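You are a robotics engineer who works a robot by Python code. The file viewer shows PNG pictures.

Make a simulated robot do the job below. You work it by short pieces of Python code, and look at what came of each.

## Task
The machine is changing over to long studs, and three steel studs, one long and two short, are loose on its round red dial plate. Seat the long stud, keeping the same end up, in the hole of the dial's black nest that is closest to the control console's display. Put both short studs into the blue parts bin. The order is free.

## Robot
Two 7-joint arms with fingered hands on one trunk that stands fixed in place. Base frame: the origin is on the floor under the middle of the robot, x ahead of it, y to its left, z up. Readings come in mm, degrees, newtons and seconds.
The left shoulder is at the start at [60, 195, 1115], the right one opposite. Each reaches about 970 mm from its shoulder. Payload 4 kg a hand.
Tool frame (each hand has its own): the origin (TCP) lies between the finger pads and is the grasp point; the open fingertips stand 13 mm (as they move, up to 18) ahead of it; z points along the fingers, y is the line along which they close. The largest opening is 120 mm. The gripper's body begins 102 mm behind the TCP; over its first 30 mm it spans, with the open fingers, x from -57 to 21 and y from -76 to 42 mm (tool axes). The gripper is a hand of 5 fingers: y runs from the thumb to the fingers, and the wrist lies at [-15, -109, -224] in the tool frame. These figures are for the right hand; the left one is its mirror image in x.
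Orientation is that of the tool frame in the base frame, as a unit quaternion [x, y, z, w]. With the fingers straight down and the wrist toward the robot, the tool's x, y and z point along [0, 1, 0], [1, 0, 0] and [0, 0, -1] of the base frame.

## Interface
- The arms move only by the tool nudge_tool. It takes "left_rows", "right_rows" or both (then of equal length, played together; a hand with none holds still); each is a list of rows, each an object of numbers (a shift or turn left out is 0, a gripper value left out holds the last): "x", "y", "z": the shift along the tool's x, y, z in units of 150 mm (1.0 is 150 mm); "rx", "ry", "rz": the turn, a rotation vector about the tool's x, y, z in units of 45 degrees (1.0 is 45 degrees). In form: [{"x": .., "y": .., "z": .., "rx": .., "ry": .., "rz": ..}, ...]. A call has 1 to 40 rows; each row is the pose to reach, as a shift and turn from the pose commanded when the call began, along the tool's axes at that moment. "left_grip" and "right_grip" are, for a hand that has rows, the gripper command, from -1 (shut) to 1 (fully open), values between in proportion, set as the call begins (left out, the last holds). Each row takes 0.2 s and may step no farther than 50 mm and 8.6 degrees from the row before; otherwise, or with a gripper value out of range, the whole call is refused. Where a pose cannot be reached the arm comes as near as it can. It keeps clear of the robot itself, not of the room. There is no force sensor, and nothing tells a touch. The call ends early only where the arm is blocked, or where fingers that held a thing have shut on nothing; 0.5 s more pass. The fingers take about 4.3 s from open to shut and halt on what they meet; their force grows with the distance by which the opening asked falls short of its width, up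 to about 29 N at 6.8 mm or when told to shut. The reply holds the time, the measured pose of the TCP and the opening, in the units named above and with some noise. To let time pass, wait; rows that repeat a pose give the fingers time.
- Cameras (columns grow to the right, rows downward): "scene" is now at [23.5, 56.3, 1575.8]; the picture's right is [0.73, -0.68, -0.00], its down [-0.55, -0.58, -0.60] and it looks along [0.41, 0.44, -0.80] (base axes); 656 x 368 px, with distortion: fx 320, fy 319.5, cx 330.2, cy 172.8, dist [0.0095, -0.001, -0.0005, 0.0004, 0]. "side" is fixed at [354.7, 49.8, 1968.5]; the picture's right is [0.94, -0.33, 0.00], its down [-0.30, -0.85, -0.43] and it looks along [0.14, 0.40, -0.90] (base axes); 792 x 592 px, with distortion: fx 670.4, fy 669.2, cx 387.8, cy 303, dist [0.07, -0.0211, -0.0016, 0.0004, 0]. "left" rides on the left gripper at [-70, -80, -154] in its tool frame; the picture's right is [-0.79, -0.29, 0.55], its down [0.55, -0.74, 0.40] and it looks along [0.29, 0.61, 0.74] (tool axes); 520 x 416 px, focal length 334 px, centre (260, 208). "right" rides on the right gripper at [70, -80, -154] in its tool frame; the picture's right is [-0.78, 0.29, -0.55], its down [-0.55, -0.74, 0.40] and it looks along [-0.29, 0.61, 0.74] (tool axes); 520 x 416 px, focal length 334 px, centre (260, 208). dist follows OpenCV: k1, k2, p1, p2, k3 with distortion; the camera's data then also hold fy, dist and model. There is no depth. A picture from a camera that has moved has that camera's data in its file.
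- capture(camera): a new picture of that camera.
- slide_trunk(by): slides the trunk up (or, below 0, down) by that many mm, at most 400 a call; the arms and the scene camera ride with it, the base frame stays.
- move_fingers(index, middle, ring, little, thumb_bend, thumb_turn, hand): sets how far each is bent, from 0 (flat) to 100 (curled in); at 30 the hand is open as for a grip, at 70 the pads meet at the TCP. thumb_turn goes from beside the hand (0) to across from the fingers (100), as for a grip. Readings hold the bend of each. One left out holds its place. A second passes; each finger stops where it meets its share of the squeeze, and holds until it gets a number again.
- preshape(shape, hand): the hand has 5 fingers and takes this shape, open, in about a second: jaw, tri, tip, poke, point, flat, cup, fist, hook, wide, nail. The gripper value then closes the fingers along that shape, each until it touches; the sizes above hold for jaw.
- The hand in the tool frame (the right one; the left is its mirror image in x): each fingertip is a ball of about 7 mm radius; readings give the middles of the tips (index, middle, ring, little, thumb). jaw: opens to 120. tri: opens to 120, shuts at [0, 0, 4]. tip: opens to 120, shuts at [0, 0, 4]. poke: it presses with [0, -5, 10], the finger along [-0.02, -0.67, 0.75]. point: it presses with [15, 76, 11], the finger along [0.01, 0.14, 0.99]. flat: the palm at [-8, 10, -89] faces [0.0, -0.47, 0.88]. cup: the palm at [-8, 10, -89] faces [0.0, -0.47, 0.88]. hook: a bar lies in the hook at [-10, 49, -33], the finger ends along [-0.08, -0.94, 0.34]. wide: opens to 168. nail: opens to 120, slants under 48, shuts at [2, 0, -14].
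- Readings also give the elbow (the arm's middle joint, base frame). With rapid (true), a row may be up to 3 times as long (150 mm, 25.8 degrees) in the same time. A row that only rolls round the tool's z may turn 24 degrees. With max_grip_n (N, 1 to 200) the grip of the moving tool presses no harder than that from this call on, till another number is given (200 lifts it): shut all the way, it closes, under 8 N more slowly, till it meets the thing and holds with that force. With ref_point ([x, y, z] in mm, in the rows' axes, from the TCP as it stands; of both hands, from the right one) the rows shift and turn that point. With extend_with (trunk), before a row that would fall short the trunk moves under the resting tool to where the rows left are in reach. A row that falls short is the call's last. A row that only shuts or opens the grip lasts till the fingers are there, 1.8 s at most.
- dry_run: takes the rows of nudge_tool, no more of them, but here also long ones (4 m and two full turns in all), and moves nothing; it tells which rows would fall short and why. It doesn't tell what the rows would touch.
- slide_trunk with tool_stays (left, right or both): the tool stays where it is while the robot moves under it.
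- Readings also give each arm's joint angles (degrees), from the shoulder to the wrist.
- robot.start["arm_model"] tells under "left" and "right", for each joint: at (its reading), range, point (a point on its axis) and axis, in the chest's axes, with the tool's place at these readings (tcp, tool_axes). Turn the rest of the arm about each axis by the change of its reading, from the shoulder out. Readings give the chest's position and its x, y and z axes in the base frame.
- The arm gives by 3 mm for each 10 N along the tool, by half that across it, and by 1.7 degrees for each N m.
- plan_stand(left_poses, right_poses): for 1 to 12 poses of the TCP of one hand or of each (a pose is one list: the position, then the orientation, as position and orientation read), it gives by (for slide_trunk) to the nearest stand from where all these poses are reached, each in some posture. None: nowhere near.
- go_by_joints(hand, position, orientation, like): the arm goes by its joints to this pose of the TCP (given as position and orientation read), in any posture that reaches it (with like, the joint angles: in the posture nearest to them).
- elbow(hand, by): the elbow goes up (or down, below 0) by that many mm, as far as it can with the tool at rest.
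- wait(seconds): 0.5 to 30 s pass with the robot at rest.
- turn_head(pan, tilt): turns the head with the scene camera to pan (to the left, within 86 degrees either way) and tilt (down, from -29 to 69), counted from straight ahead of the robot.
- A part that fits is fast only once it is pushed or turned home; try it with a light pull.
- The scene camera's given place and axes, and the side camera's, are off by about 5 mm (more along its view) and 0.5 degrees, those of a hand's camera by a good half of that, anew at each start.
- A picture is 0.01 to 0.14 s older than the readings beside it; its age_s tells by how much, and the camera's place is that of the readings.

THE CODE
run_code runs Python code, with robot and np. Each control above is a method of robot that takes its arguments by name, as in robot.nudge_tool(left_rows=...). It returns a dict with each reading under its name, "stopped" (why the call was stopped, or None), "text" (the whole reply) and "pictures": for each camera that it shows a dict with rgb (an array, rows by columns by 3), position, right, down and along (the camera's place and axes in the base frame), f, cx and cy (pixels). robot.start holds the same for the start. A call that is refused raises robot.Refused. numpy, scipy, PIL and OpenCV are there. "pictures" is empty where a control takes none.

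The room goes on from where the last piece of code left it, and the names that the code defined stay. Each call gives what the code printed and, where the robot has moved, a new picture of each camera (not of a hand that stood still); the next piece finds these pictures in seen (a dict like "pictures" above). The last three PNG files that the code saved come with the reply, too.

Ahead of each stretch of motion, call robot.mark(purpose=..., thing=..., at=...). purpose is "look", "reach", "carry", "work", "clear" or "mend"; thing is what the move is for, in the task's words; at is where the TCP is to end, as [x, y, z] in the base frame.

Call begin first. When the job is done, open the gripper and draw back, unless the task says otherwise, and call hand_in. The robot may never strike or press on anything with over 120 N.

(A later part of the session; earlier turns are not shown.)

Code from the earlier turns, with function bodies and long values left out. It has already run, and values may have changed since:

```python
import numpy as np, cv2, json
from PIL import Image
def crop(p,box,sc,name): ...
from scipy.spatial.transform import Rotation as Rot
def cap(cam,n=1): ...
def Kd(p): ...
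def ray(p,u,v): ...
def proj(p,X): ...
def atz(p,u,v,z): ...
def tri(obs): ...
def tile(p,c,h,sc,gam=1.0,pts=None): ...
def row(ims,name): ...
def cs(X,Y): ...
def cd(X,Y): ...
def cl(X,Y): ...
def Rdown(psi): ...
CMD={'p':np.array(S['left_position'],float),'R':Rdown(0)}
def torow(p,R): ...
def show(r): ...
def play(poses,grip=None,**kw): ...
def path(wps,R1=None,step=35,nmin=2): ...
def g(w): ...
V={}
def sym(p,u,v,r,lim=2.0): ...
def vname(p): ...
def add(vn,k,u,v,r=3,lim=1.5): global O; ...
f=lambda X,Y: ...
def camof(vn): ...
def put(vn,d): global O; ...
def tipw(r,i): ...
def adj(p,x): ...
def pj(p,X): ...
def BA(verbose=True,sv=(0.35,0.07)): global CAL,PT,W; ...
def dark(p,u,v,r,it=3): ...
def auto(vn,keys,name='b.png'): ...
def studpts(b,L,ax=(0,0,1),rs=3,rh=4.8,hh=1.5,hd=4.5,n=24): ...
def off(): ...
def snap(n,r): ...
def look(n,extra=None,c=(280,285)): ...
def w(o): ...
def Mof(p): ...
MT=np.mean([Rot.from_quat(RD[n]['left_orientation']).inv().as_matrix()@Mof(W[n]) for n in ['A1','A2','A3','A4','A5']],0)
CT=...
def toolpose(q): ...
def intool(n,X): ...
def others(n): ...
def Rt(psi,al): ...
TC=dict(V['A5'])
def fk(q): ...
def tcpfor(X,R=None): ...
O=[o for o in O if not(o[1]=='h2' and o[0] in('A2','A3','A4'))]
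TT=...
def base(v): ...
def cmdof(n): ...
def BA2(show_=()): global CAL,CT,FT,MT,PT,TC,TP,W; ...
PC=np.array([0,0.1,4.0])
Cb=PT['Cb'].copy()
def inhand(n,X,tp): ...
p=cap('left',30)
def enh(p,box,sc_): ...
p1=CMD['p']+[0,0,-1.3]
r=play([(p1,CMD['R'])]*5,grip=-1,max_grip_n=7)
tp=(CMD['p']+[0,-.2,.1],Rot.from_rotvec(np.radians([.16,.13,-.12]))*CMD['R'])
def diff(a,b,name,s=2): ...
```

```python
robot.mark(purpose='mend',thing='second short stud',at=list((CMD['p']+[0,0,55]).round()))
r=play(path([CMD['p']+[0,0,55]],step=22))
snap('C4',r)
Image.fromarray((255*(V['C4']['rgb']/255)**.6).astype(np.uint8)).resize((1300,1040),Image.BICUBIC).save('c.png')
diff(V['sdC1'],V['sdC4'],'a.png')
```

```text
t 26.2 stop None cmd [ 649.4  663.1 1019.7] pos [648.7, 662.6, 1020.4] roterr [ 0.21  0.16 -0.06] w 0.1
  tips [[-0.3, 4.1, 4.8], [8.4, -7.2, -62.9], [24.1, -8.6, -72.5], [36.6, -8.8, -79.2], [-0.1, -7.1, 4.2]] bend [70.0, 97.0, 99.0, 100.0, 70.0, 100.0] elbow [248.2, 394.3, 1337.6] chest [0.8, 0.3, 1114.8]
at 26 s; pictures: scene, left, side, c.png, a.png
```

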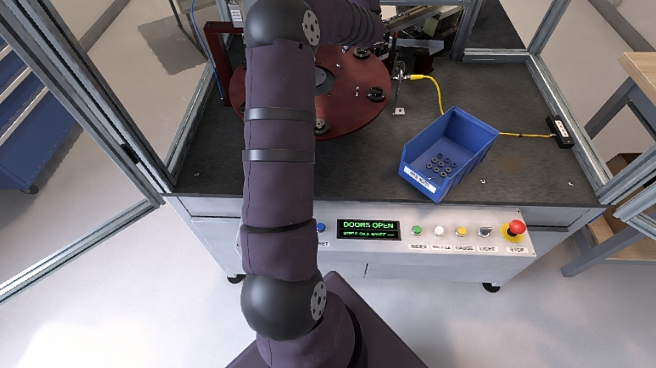

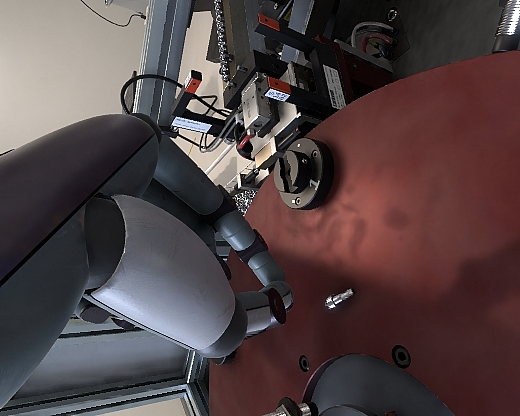

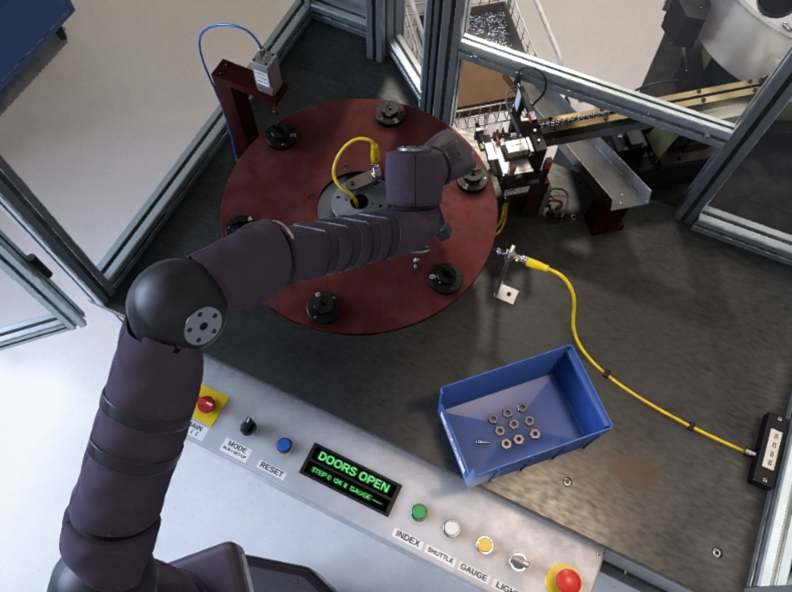

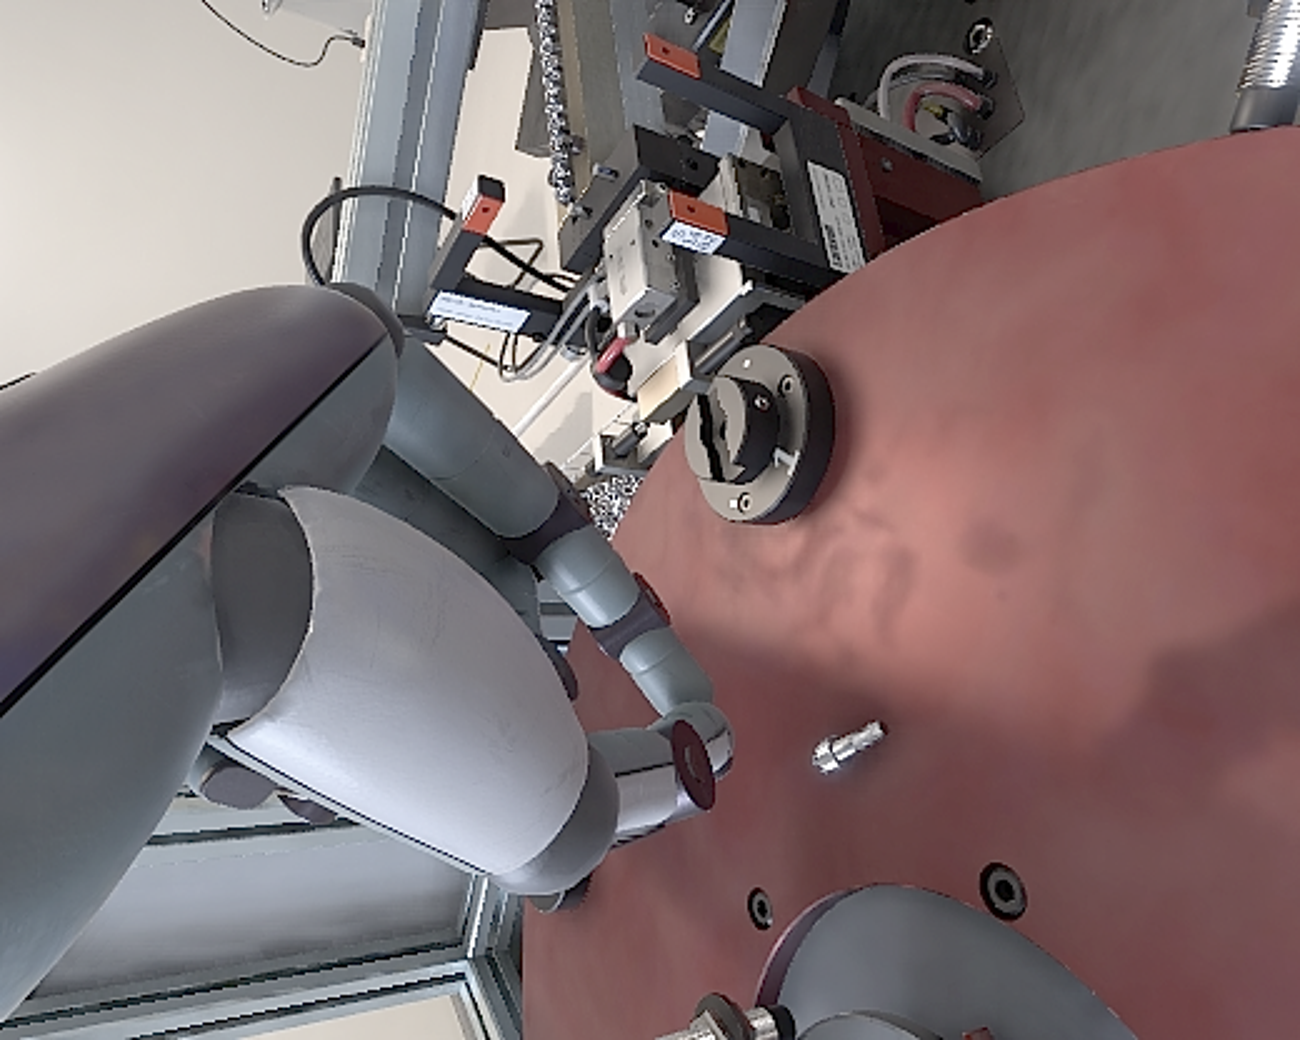

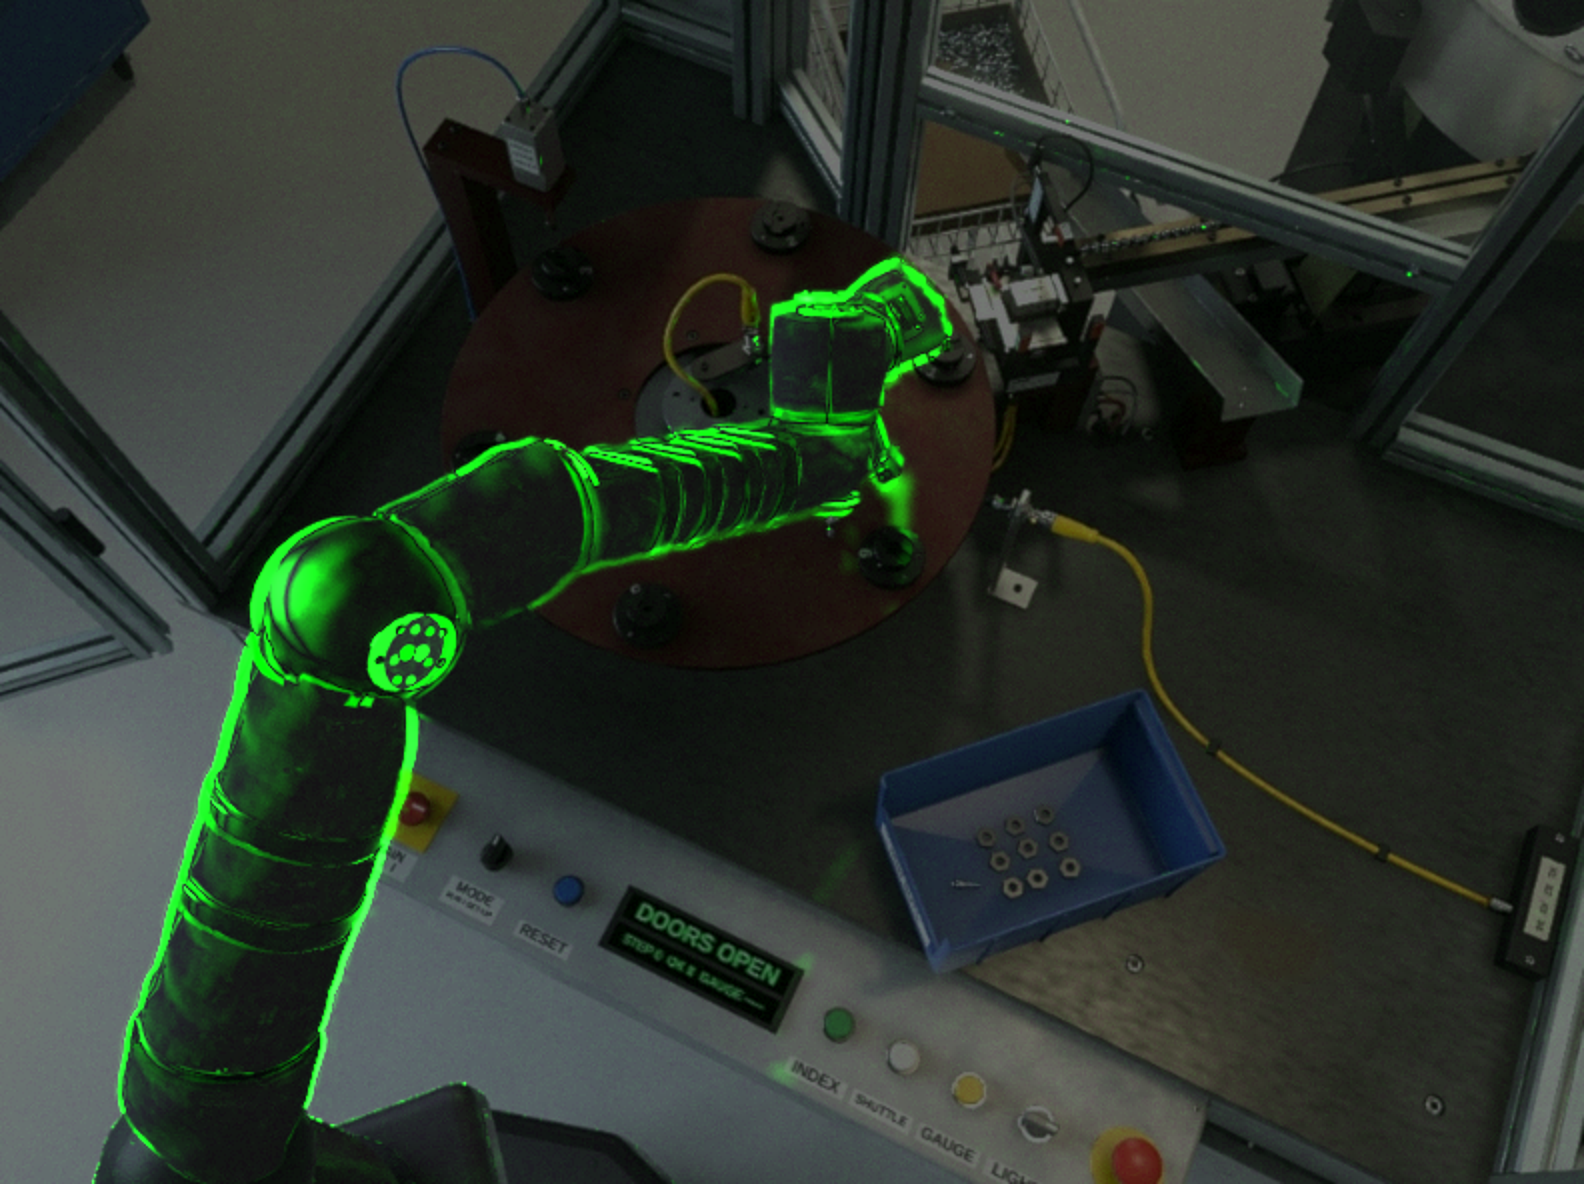

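```python
auto('C2',['bolt2','bolt3','s1a'],'b.png');auto('C3',['bolt2','bolt3','s1a'],'b.png');auto('C4',['bolt2','bolt3','s1a','s1b'],'b.png')
put('C2',dict(Ch=(260.2,283.2),Cb=(289.6,282.4)))
TT+=[('C2',0,265.5,257.2,.7),('C2',4,285.2,311.8,1.2)]
BA2(['Bh','Bb','Ch','Cb','hole5'])
for n in ['C2','C3']: print(n,'stud at pinch height in tool',TP[n][1].inv().apply(PT['Cb']+[0,0,10]-TP[n][0]),'pinch - stud, level axes',Rdown(15).inv().apply(TP[n][0]+TP[n][1].apply(PC)-PT['Cb']))
print('A', Rdown(30).inv().apply(TP['A4'][0]+TP['A4'][1].apply(PC)-PT['Ab']))
row([tile(V['C4'],(340,298),22,20,.8),tile(V['scC4'],(341,64),14,20,.8)],'a.png')
```

```text
bolt2 [330.9 372.5] [ 0.8 -0.4]
bolt3 [242.2 375.6] [ 0.1 -0.3]
s1a [251.6 141.5] [1.  1.8]
bolt2 [326.9 372.3] [ 0.5 -0.1]
bolt3 [239.6 375.3] [0.1 0. ]
s1a [249.  140.9] [0.8 1.4]
bolt2 [401.4 355.8] [ 0.8 -0.3]
bolt3 [303.2 363.4] [-0.1 -0.1]
s1a [312.5 155.4] [-0.9  1.1]
s1b [296.3 201.1] [-1.1 -0.2]
sc [-0.45  0.56  2.83 -0.74 -0.25  0.22] +- [2.84 2.66 2.01 0.16 0.17 0.1 ]
sd [ 1.06 -2.14  3.21 -0.24  0.03 -0.11] +- [3.37 2.75 1.27 0.14 0.16 0.09]
L [-0.03  1.57  2.65  0.08  0.33  0.21] +- [0.4  0.37 0.87 0.08 0.09 0.07]
  A1 [-0.4   0.37 -0.37  0.02  0.02  0.  ] rms 0.25 vs cmd (array([ 0.4, -0.9,  1.5]), array([-0.03, -0.12,  0.22])) [('Bh', array([0. , 0.8]))]
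  A2 [-0.12  0.05 -0.01  0.04  0.05 -0.04] rms 0.15 vs cmd (array([ 0.1, -1.5,  1.7]), array([ 0.05, -0.1 ,  0.13])) []
  A3 [-0.   -0.13  0.13 -0.04  0.   -0.01] rms 0.13 vs cmd (array([-0.7, -1.1,  1.6]), array([-0.08,  0.01,  0.1 ])) []
  A4 [-0.15  0.24  0.27  0.06 -0.01 -0.01] rms 0.15 vs cmd (array([-0.5, -1.4,  0.9]), array([-0.01,  0.02,  0.12])) []
  A5 [ 0.36  0.06  0.2  -0.01  0.    0.04] rms 0.28 vs cmd (array([-1.1, -0.9,  0.7]), array([-0.07, -0.03,  0.15])) []
  A6 [ 0.2   0.03  0.14  0.   -0.01 -0.01] rms 0.13 vs cmd (array([-0.8, -1.6,  1.6]), array([-0.19,  0.17,  0.02])) []
  C1 [-0.32  0.09 -0.29  0.01 -0.04  0.06] rms 0.32 vs cmd (array([-0.2,  0. ,  0.2]), array([ 0.19,  0.11, -0.07])) [('s1a', array([-0.1,  0.8]))]
  C2 [ 0.12  0.08  0.28 -0.03 -0.03 -0.01] rms 0.19 vs cmd (array([-0. , -1.1,  1.1]), array([ 0.2,  0.1, -0.1])) []
  C3 [ 0.09 -0.23  0.07 -0.01 -0.04  0.01] rms 0.1 vs cmd (array([-0.4, -1.7,  0.8]), array([ 0.19,  0.1 , -0.  ])) []
  C4 [ 0.18 -0.26 -0.2  -0.01  0.1  -0.13] rms 0.32 vs cmd (array([-0. , -1.2,  0.3]), array([ 0.17,  0.27, -0.24])) []
  L0 [ 0.01 -0.32 -0.23 -0.05  0.01  0.04] rms 0.16 vs cmd None []
Bh [581.95 546.38 978.27] [0.6 0.8 0.9]
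Bb [581.94 546.5  951.43] [0.6 0.8 0.8]
Ch [649.09 665.18 971.12] [0.5 1.  0.8]
Cb [649.02 665.21 951.36] [0.5 1.  0.8]
hole5 [411.89 522.43 970.2 ] [0.4 0.6 1. ]
C2 stud at pinch height in tool [0.13216471 0.56661682 6.59806091] pinch - stud, level axes [ -1.34424458  -0.46700088 -12.22711382]
C3 stud at pinch height in tool [1.35195516 1.10770904 5.37295552] pinch - stud, level axes [ -1.84026988  -1.00734553 -10.57177694]
A [ 0.28755662  1.7419229  -9.59296231]
at 26 s; pictures: b.png, a.png
```

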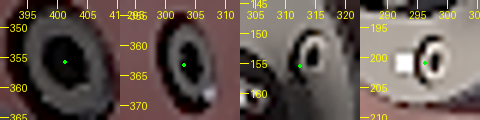

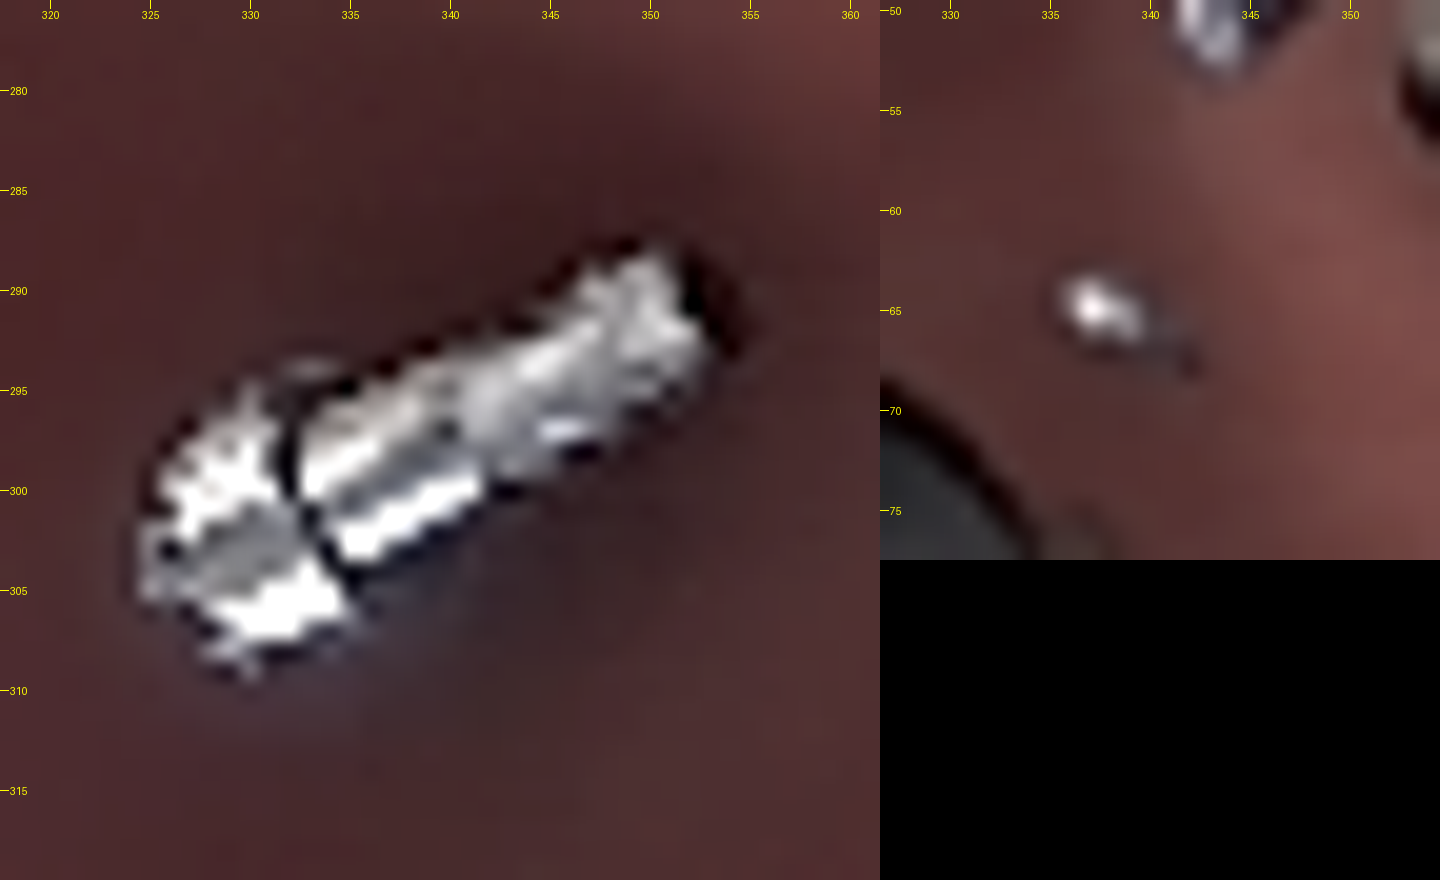

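```python
put('C4',dict(s1a=(314.3,153.7),s1b=(297.8,200.5)))
O=[o for o in O if o[:2] not in [('C2','s1a'),('C3','s1a')]]
BA2(['Bh','Bb','Cb','hole5'])
for n in ['C2','C3']: print(n,'pinch - stud, level axes',Rdown(15).inv().apply(TP[n][0]+TP[n][1].apply(PC)-PT['Cb']))
ZD=PT['Cb'][2]
E=atz(W['C4'],352.5,291.2,ZD+2.6);H=atz(W['C4'],330.5,301.8,ZD+4.4)
print(E,H,np.linalg.norm(H-E),np.degrees(np.arctan2(*(H-E)[1::-1])))
q=adj(V['scC4'],CAL['sc']);print(pj(q,np.array([E,H])))
# centre sensor and its cable
print('sensor top',tri([(W['A1'],515/2.5,150/2.5),(W['sdA1'],210+655/4,80+255/4)]))
print('sensor base',tri([(W['A1'],630/2.5,262/2.5),(W['sdA1'],376,174),(W['scA1'],312.5,60)]))
print('loop',tri([(W['A1'],480/2.5,290/2.5),(W['sdA1'],333,168),(W['scA1'],291.2,52)]))
print('fork',tri([(W['C4'],697/2.5,213/2.5),(W['C3'],535/2.5,158/2.5)]))
```

```text
sc [-0.93  0.53  2.6  -0.74 -0.21  0.25] +- [2.84 2.65 2.01 0.16 0.17 0.1 ]
sd [ 0.82 -2.2   3.19 -0.25  0.04 -0.06] +- [3.36 2.75 1.26 0.14 0.16 0.09]
L [-0.1   1.7   2.4   0.13  0.38  0.24] +- [0.4  0.37 0.87 0.08 0.09 0.07]
  A1 [-0.36  0.34 -0.33  0.02  0.01  0.  ] rms 0.25 vs cmd (array([ 0.5, -0.9,  1.5]), array([-0.03, -0.12,  0.22])) [('Bh', array([0.1, 0.7]))]
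  A2 [-0.05 -0.    0.03  0.04  0.04 -0.05] rms 0.15 vs cmd (array([ 0.2, -1.6,  1.8]), array([ 0.05, -0.1 ,  0.13])) []
  A3 [ 0.08 -0.19  0.18 -0.04  0.   -0.01] rms 0.13 vs cmd (array([-0.6, -1.2,  1.6]), array([-0.08,  0.01,  0.09])) []
  A4 [-0.07  0.18  0.32  0.06 -0.01 -0.01] rms 0.15 vs cmd (array([-0.4, -1.5,  0.9]), array([-0.01,  0.02,  0.12])) []
  A5 [ 0.26  0.01  0.27 -0.01 -0.01 -0.01] rms 0.25 vs cmd (array([-1.2, -1. ,  0.7]), array([-0.07, -0.04,  0.09])) [('Bh', array([-0.7, -0.2]))]
  A6 [ 0.13  0.01  0.1   0.   -0.   -0.01] rms 0.12 vs cmd (array([-0.9, -1.6,  1.5]), array([-0.19,  0.17,  0.02])) []
  C1 [-0.26 -0.26 -0.22  0.    0.    0.01] rms 0.16 vs cmd (array([-0.1, -0.3,  0.3]), array([ 0.18,  0.15, -0.12])) []
  C2 [ 0.12  0.26  0.08 -0.02 -0.    0.  ] rms 0.1 vs cmd (array([-0.1, -1. ,  0.9]), array([ 0.22,  0.13, -0.09])) []
  C3 [ 0.07 -0.12 -0.11  0.   -0.    0.01] rms 0.04 vs cmd (array([-0.5, -1.6,  0.6]), array([ 0.2 ,  0.14, -0.01])) []
  C4 [ 0.07  0.04 -0.11 -0.02 -0.02 -0.  ] rms 0.1 vs cmd (array([-0.2, -0.9,  0.4]), array([ 0.16,  0.16, -0.12])) []
  L0 [-0.03 -0.28 -0.2  -0.05  0.01  0.04] rms 0.16 vs cmd None []
Bh [581.78 545.82 978.64] [0.6 0.8 1. ]
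Bb [581.77 545.94 951.85] [0.6 0.8 0.8]
Cb [648.81 664.4  951.8 ] [0.5 1.  0.8]
hole5 [411.75 522.14 970.53] [0.4 0.6 1. ]
C2 pinch - stud, level axes [ -0.44141861  -0.01738821 -11.58753381]
C3 pinch - stud, level axes [-0.99919853 -0.58895519 -9.95411845]
[642.23022542 667.17503535 954.40473431] [640.76300831 687.48058402 956.20473431] 20.43790676166833 94.1328359206847
[[342.19447686  67.25369547]
 [337.40175852  64.13038979]]
sensor top (array([ 575.70039188,  738.93813885, 1053.44929079]), [array([-0.1,  0. ]), array([0. , 0.1])])
sensor base (array([575.07907899, 731.50435599, 981.12378697]), [array([1.3, 0. ]), array([-0.4, -0.8]), array([ 0.1, -0. ])])
loop (array([ 492.0740787 ,  716.57708705, 1059.07066738]), [array([9.1, 4. ]), array([-3. , -2.3]), array([ 1., -2.])])
fork (array([801.94611636, 653.39817441, 981.67271426]), [array([ 0. , -0.2]), array([-0. ,  0.2])])
at 26 s; pictures: none, as the robot has not moved
```

```python
G=E+(H-E)*12/20.4
robot.mark(purpose='mend',thing='second short stud',at=[641,681,946])
r=robot.preshape(shape='nail',hand='left');show(r)
RN=Rdown(10)
tgt=np.r_[G[:2],978]-RN.apply([-2,0,0])-np.array([-.3,-1.1,.6])
r=play(path([tgt],RN,nmin=14),grip=g(18))
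snap('C5',r);look('C5',np.array([E,H,G]),c=(275,280))
```

```text
t 27.1 stop None cmd [ 649.4  663.1 1019.7] pos [648.8, 662.7, 1020.2] roterr [ 0.21  0.16 -0.06] w 112.3
  tips [[0.2, 66.5, 5.4], [8.0, -7.7, -56.1], [23.8, -10.2, -65.7], [37.5, -10.5, -73.3], [0.0, -66.5, 1.4]] bend [30.0, 93.0, 95.0, 96.0, 36.0, 98.0] elbow [250.6, 395.7, 1336.3] chest [0.8, 0.3, 1114.8]
t 30.8 stop None cmd [641.3 682.2 977.4] pos [640.3, 679.9, 977.9] roterr [-0.18  0.15  0.14] w 18.1
  tips [[-0.9, 16.3, -13.2], [9.0, -8.3, -55.6], [23.8, -10.2, -65.7], [36.9, -10.4, -72.8], [-1.3, -17.1, -14.0]] bend [71.0, 93.0, 95.0, 96.0, 53.0, 100.0] elbow [232.6, 468.5, 1255.6] chest [2.6, 0.7, 1115.1]
at 31 s; pictures: scene, left, side, a.png, c.png
```

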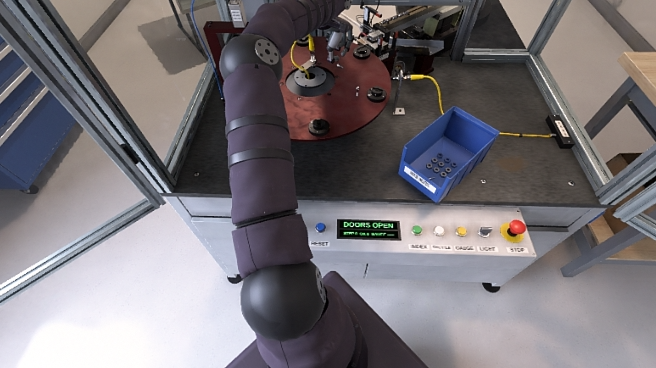

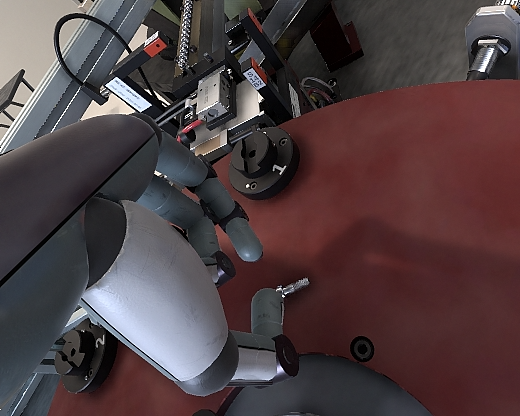

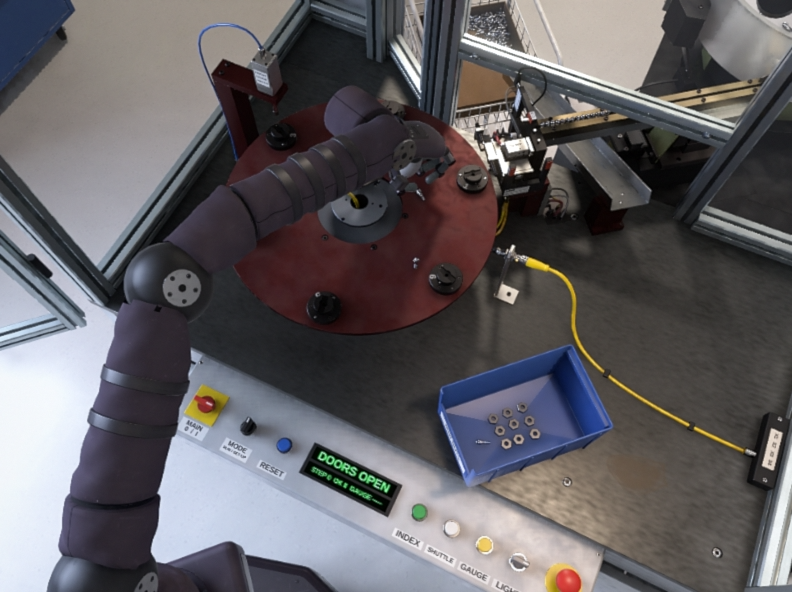

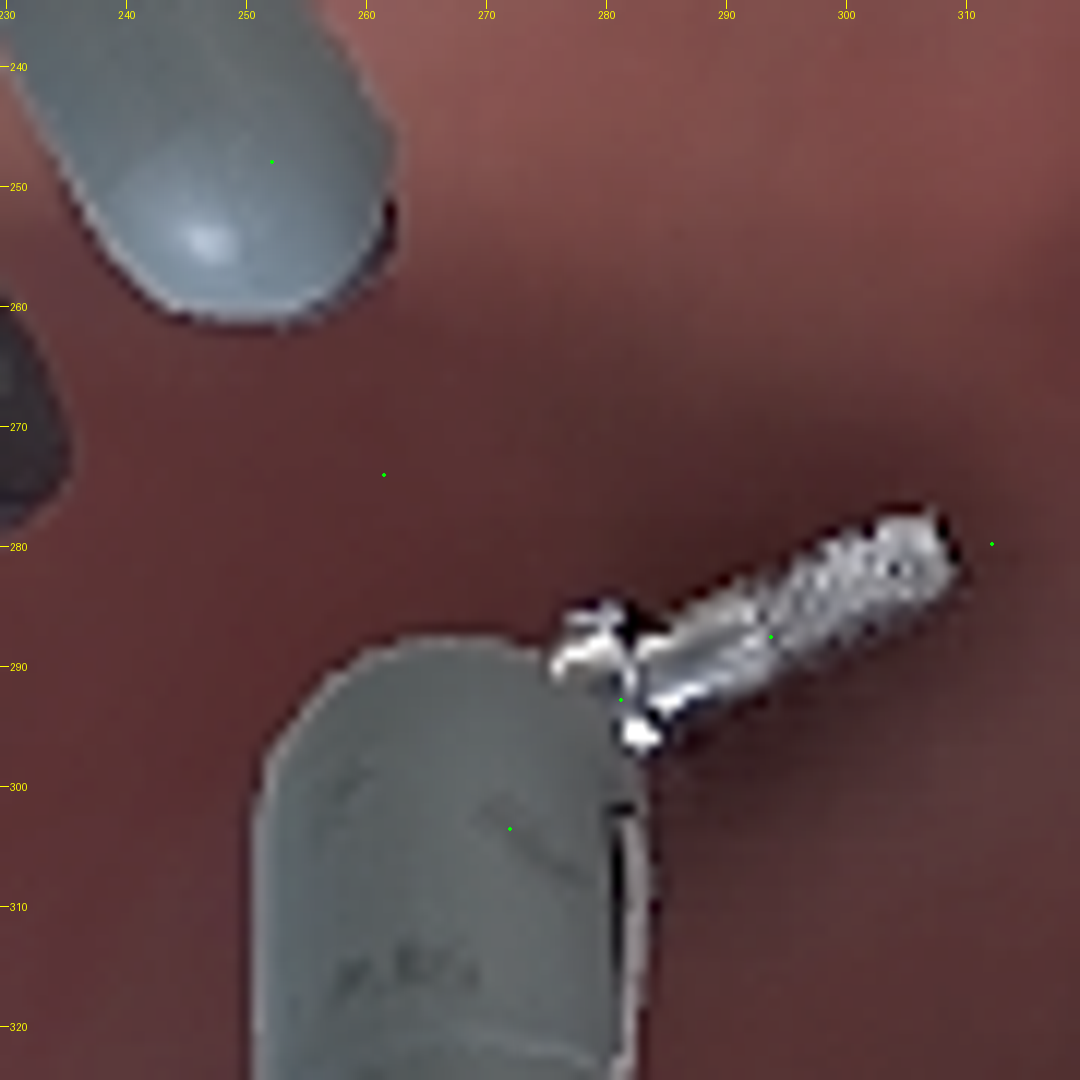

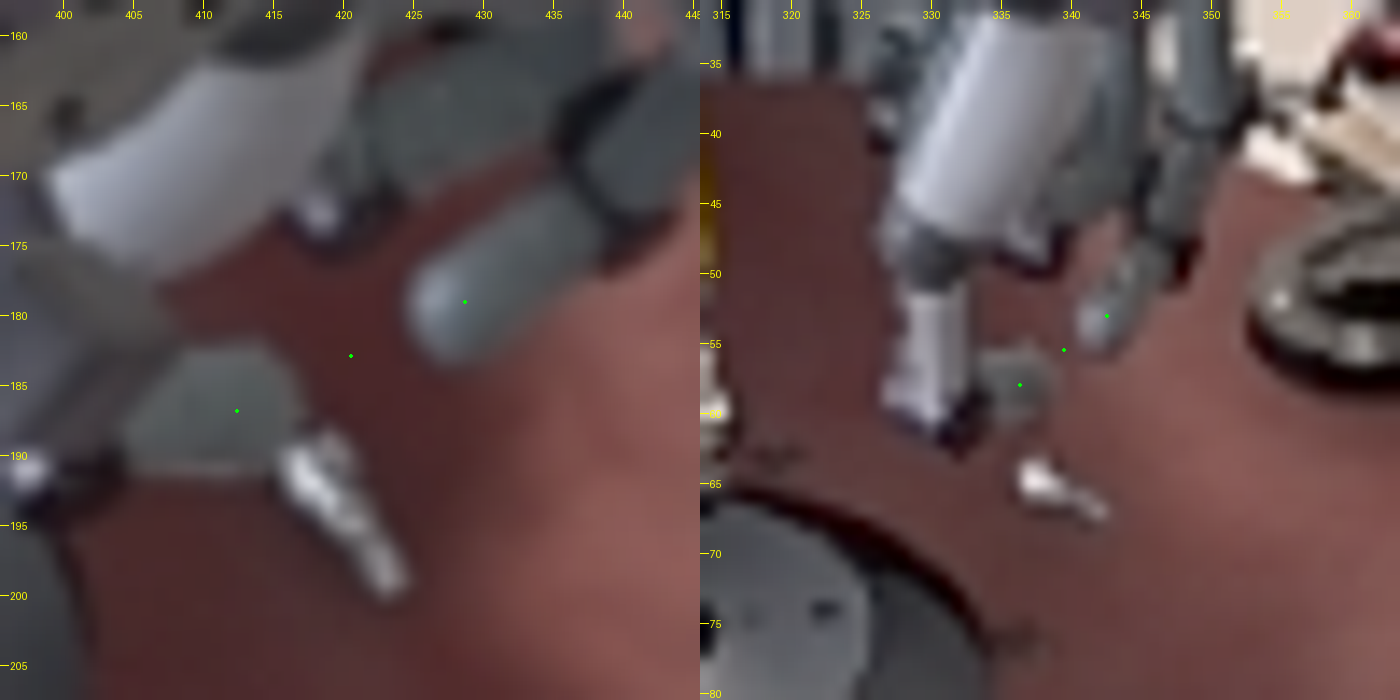

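```python
row([tile(V['C5'],(362,349),16,12,.6),tile(V['C5'],(266,165),40,9,.6)],'b.png')
a,b=others('C5')
R5=Rot.from_quat(r['left_orientation']);p5=np.array(r['left_position'])
def camat(p,R):
    q=dict(V['A5']);q['position']=p+R.apply(CT);q['right'],q['down'],q['along']=(R.as_matrix()@MT).T;return q
q=camat(p5,R5)
X,e=tri([(q,287,355),(b,332,61),(a,401.5,191)]);print('IP',R5.inv().apply(X-p5),e)
X,e=tri([(q,266.7,303.3),(b,336,58),(a,412.2,187)]);print('thumb',R5.inv().apply(X-p5),e)
X,e=tri([(q,249.8,248.8),(b,342.6,53),(a,428.6,179)]);print('index',R5.inv().apply(X-p5),e)
X,e=tri([(q,308.2,280.3),(b,342,67.2),(a,423.4,199.5)]);print('E',X,R5.inv().apply(X-p5),e)
X,e=tri([(q,278,293),(b,337.3,64.8),(a,418,191)]);print('H',X,R5.inv().apply(X-p5),e)
row([tile(V['sdC5'],(395,160),60,7,.7),tile(V['scC5'],(325,45),42,10,.7)],'a.png')
```

```text
IP [ -3.11420252 -41.3562706  -18.11832483] [array([-3.3, -2.5]), array([ 0.1, -0.1]), array([-0.6,  1. ])]
thumb [ -0.71646905 -17.02441787 -13.59177867] [array([0.2, 1.3]), array([0.2, 0.1]), array([ 0.1, -0.3])]
index [ -1.54131036  15.53015642 -13.91068917] [array([-0.9, -0.3]), array([-0.,  0.]), array([-0. ,  0.3])]
E [642.67194682 668.00959795 953.76433624] [-12.06027756   0.31571408  24.16584548] [array([-1. , -0.1]), array([0.2, 0.1]), array([-0.3,  0.1])]
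H [641.2724275  688.7642822  952.97293448] [ 8.61859464  2.59415079 24.89718694] [array([0.2, 1. ]), array([ 0., -0.]), array([ 0.2, -0.1])]
at 31 s; pictures: b.png, a.png
```

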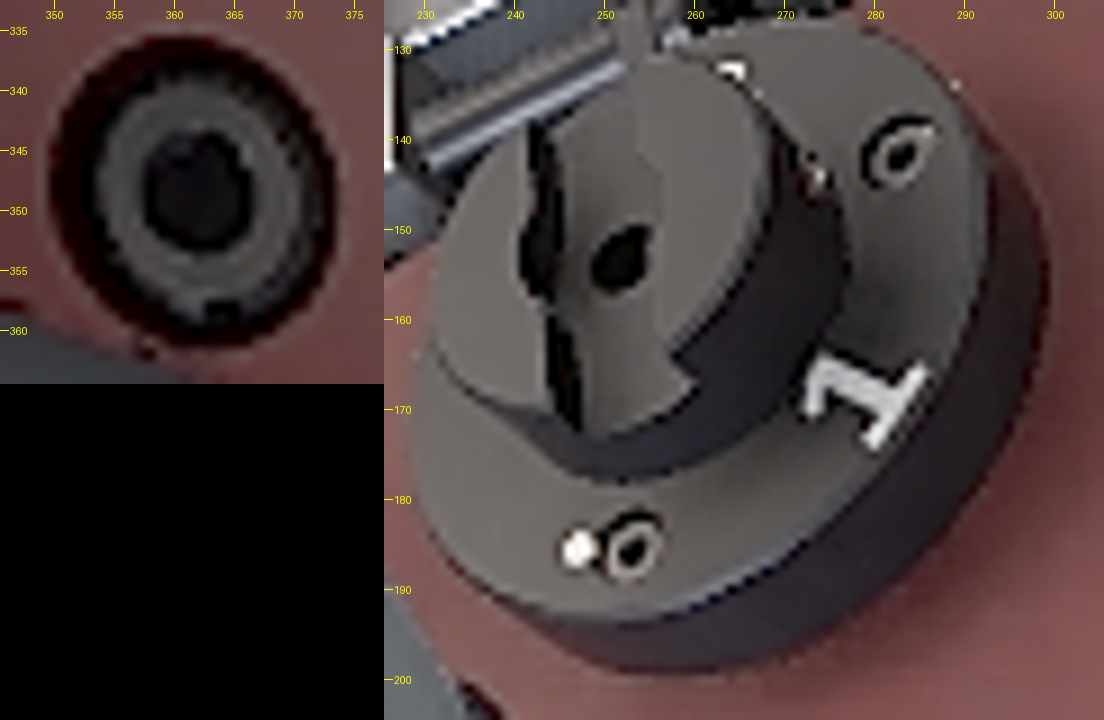

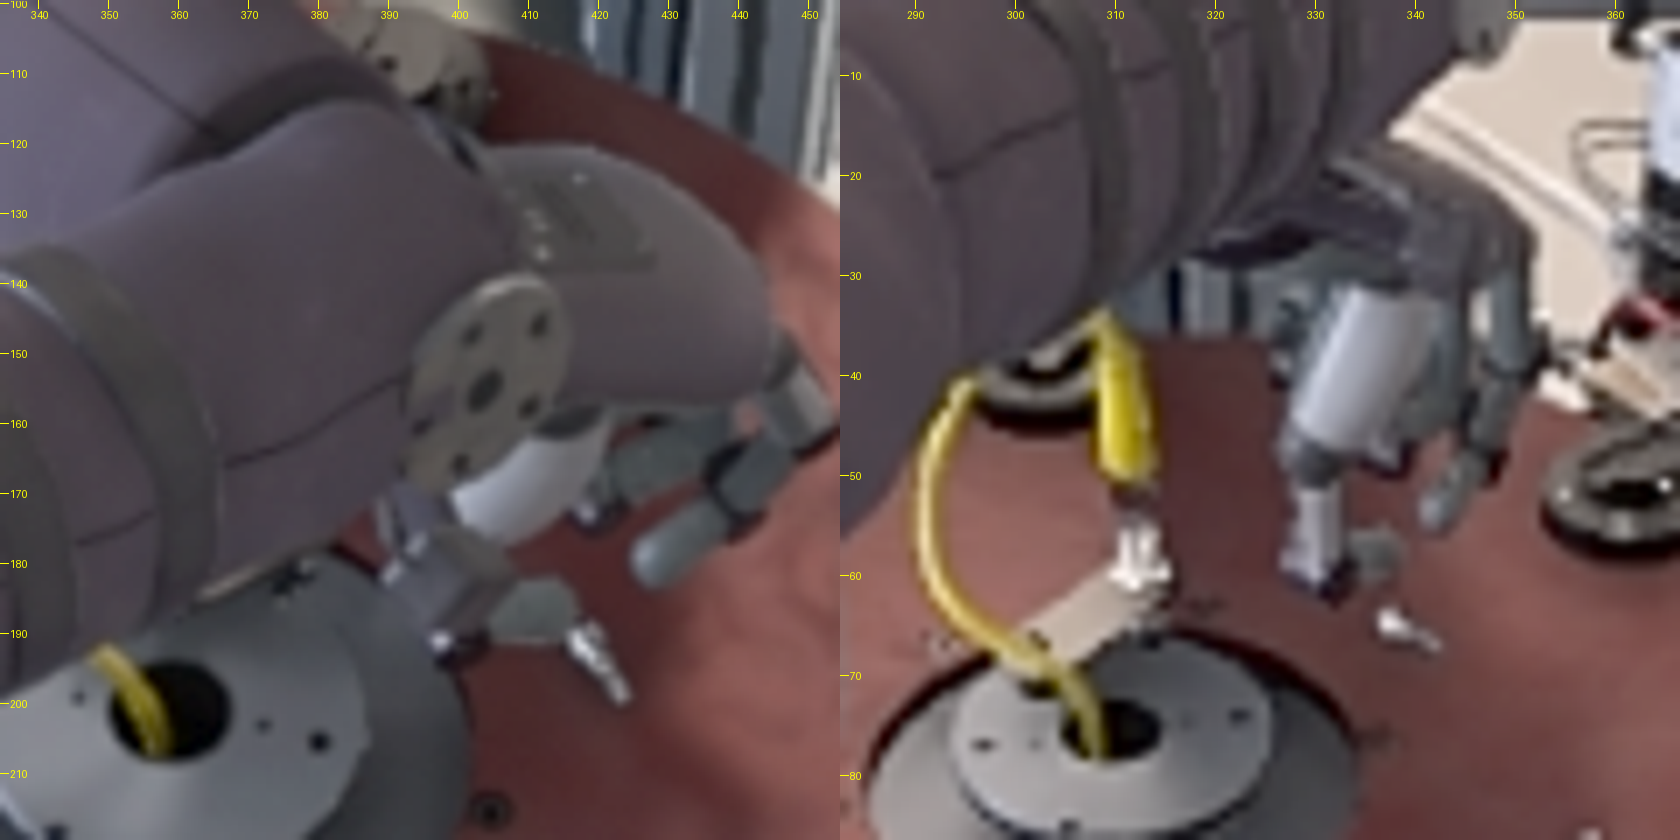

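```python
put('C5',dict(bolt2=(361.9,348.5),s1a=(283,141.7),s1b=(253,185.7)))
TT+=[('C5',0,249.8,248.8,.7),('C5',4,266.7,303.3,1.2),('sdC5',0,428.6,179,.4),('sdC5',4,412.2,187,.5),('scC5',0,342.6,53,.4),('scC5',4,336,58,.5)]
p1=np.r_[CMD['p'][:2]+[1.0,1.2],945.2]
r=play(path([p1],step=14))
snap('C6',r)
r=play([(p1,RN)]*4,grip=-1,max_grip_n=5)
snap('C7',r)
row([tile(V['C6'],(262,275),42,9,.7),tile(V['C7'],(262,275),42,9,.7)],'a.png')
row([tile(V['sdC6'],(420,194),22,14,.7),tile(V['sdC7'],(420,194),22,14,.7)],'b.png')
```

```text
t 32.1 stop None cmd [642.3 683.4 945.2] pos [642.5, 681.6, 945.8] roterr [-0.18  0.15  0.14] w 18.1
  tips [[-0.9, 16.3, -13.2], [9.0, -8.3, -55.6], [23.8, -10.2, -65.7], [36.9, -10.4, -72.8], [-1.3, -17.1, -14.0]] bend [71.0, 93.0, 95.0, 96.0, 53.0, 100.0] elbow [233.2, 473.2, 1243.0] chest [2.7, 0.8, 1115.1]
t 34.1 stop None cmd [642.3 683.4 945.2] pos [642.3, 681.5, 946.0] roterr [-0.18  0.15  0.14] w 0.2
  tips [[-3.2, 4.6, -12.7], [8.0, -6.8, -68.2], [24.4, -8.0, -74.8], [36.4, -8.4, -80.7], [-2.3, -9.7, -14.3]] bend [74.0, 99.0, 100.0, 100.0, 55.0, 100.0] elbow [233.2, 473.2, 1243.0] chest [2.6, 0.8, 1115.1]
at 34 s; pictures: scene, left, side, a.png, b.png
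```

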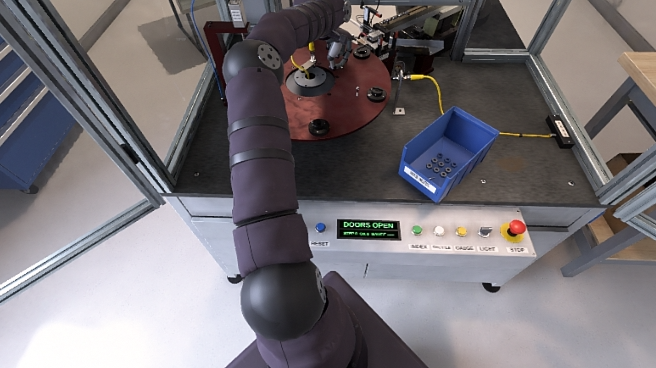

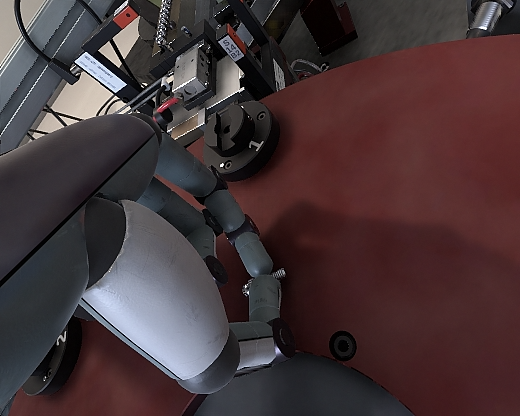

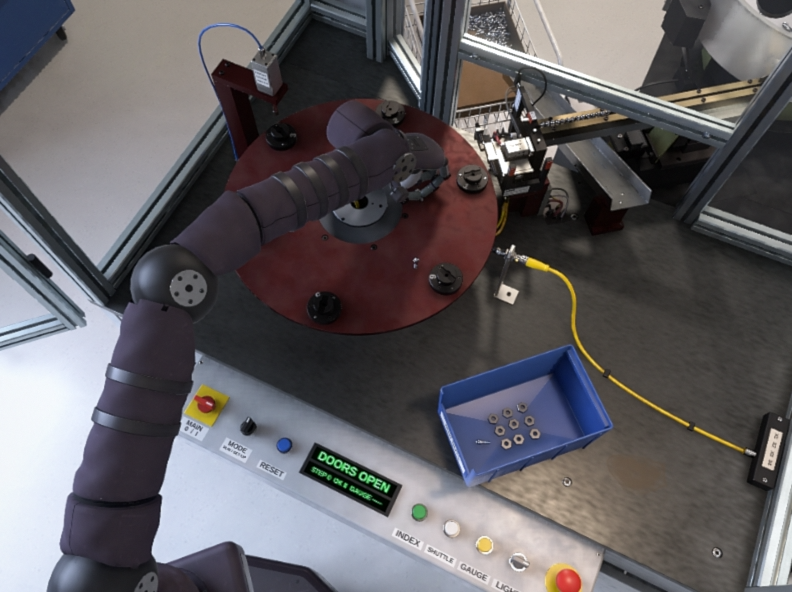

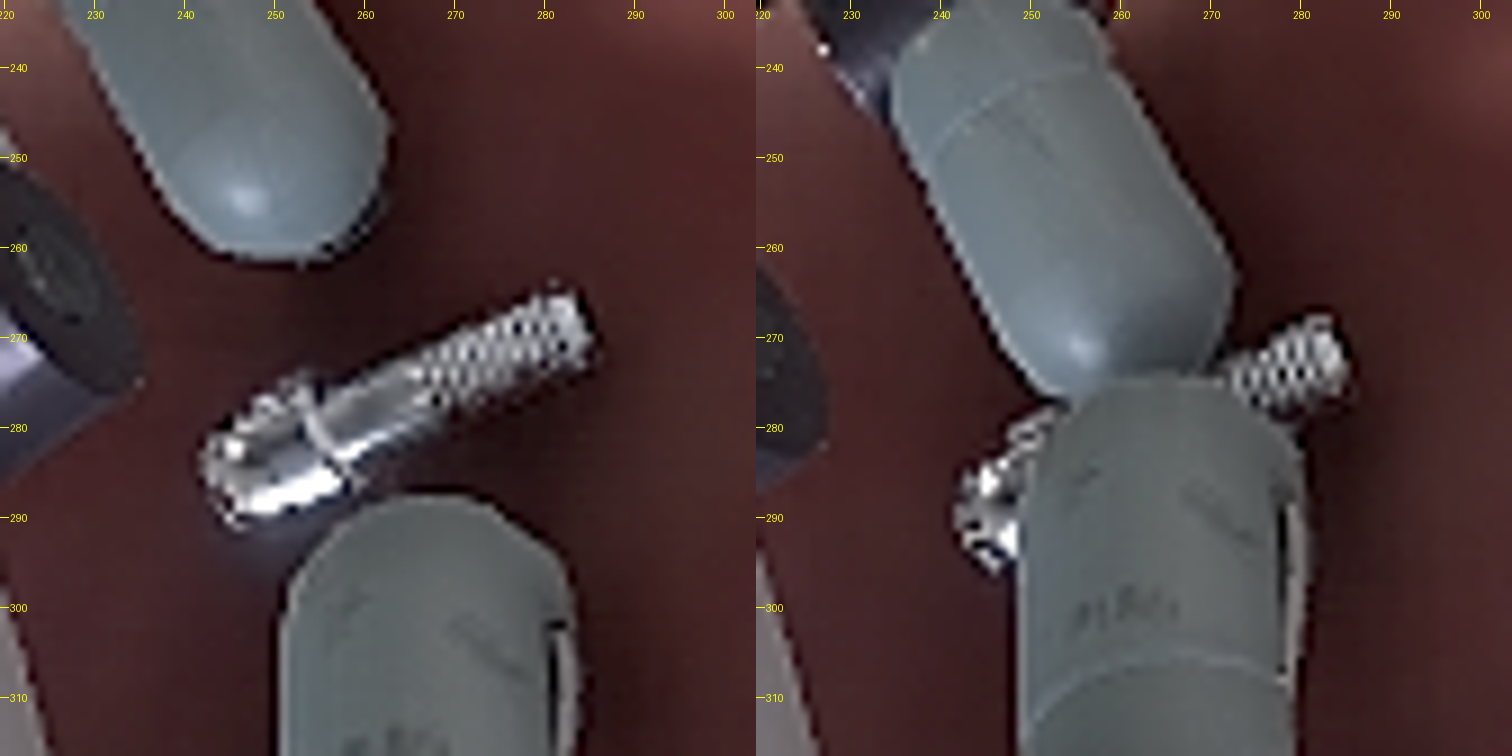

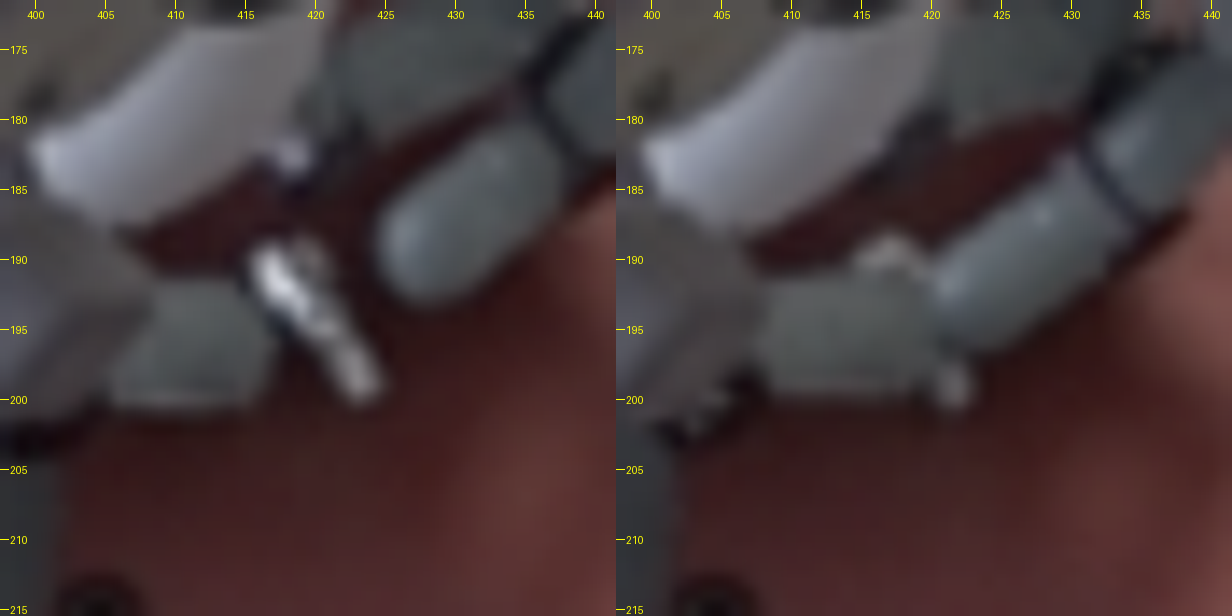

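```python
robot.mark(purpose='carry',thing='second short stud',at=[615,282,812])
p0=CMD['p'].copy()
r=play([(p0+[0,0,z],RN) for z in (5,13,21,29,37)])
snap('C8',r)
row([tile(V['C7'],(262,275),42,9,.7),tile(V['C8'],(262,275),42,9,.7)],'a.png')
```

```text
t 35.6 stop None cmd [642.3 683.4 982.2] pos [642.2, 681.5, 982.6] roterr [-0.09  0.07  0.14] w 0.2
  tips [[-3.2, 4.6, -12.7], [8.1, -4.5, -67.6], [24.2, -6.6, -76.7], [36.1, -8.6, -82.7], [-2.3, -9.7, -14.3]] bend [74.0, 100.0, 100.0, 100.0, 55.0, 100.0] elbow [233.1, 466.8, 1260.1] chest [2.6, 0.7, 1115.1]
at 36 s; pictures: scene, left, side, a.png
```

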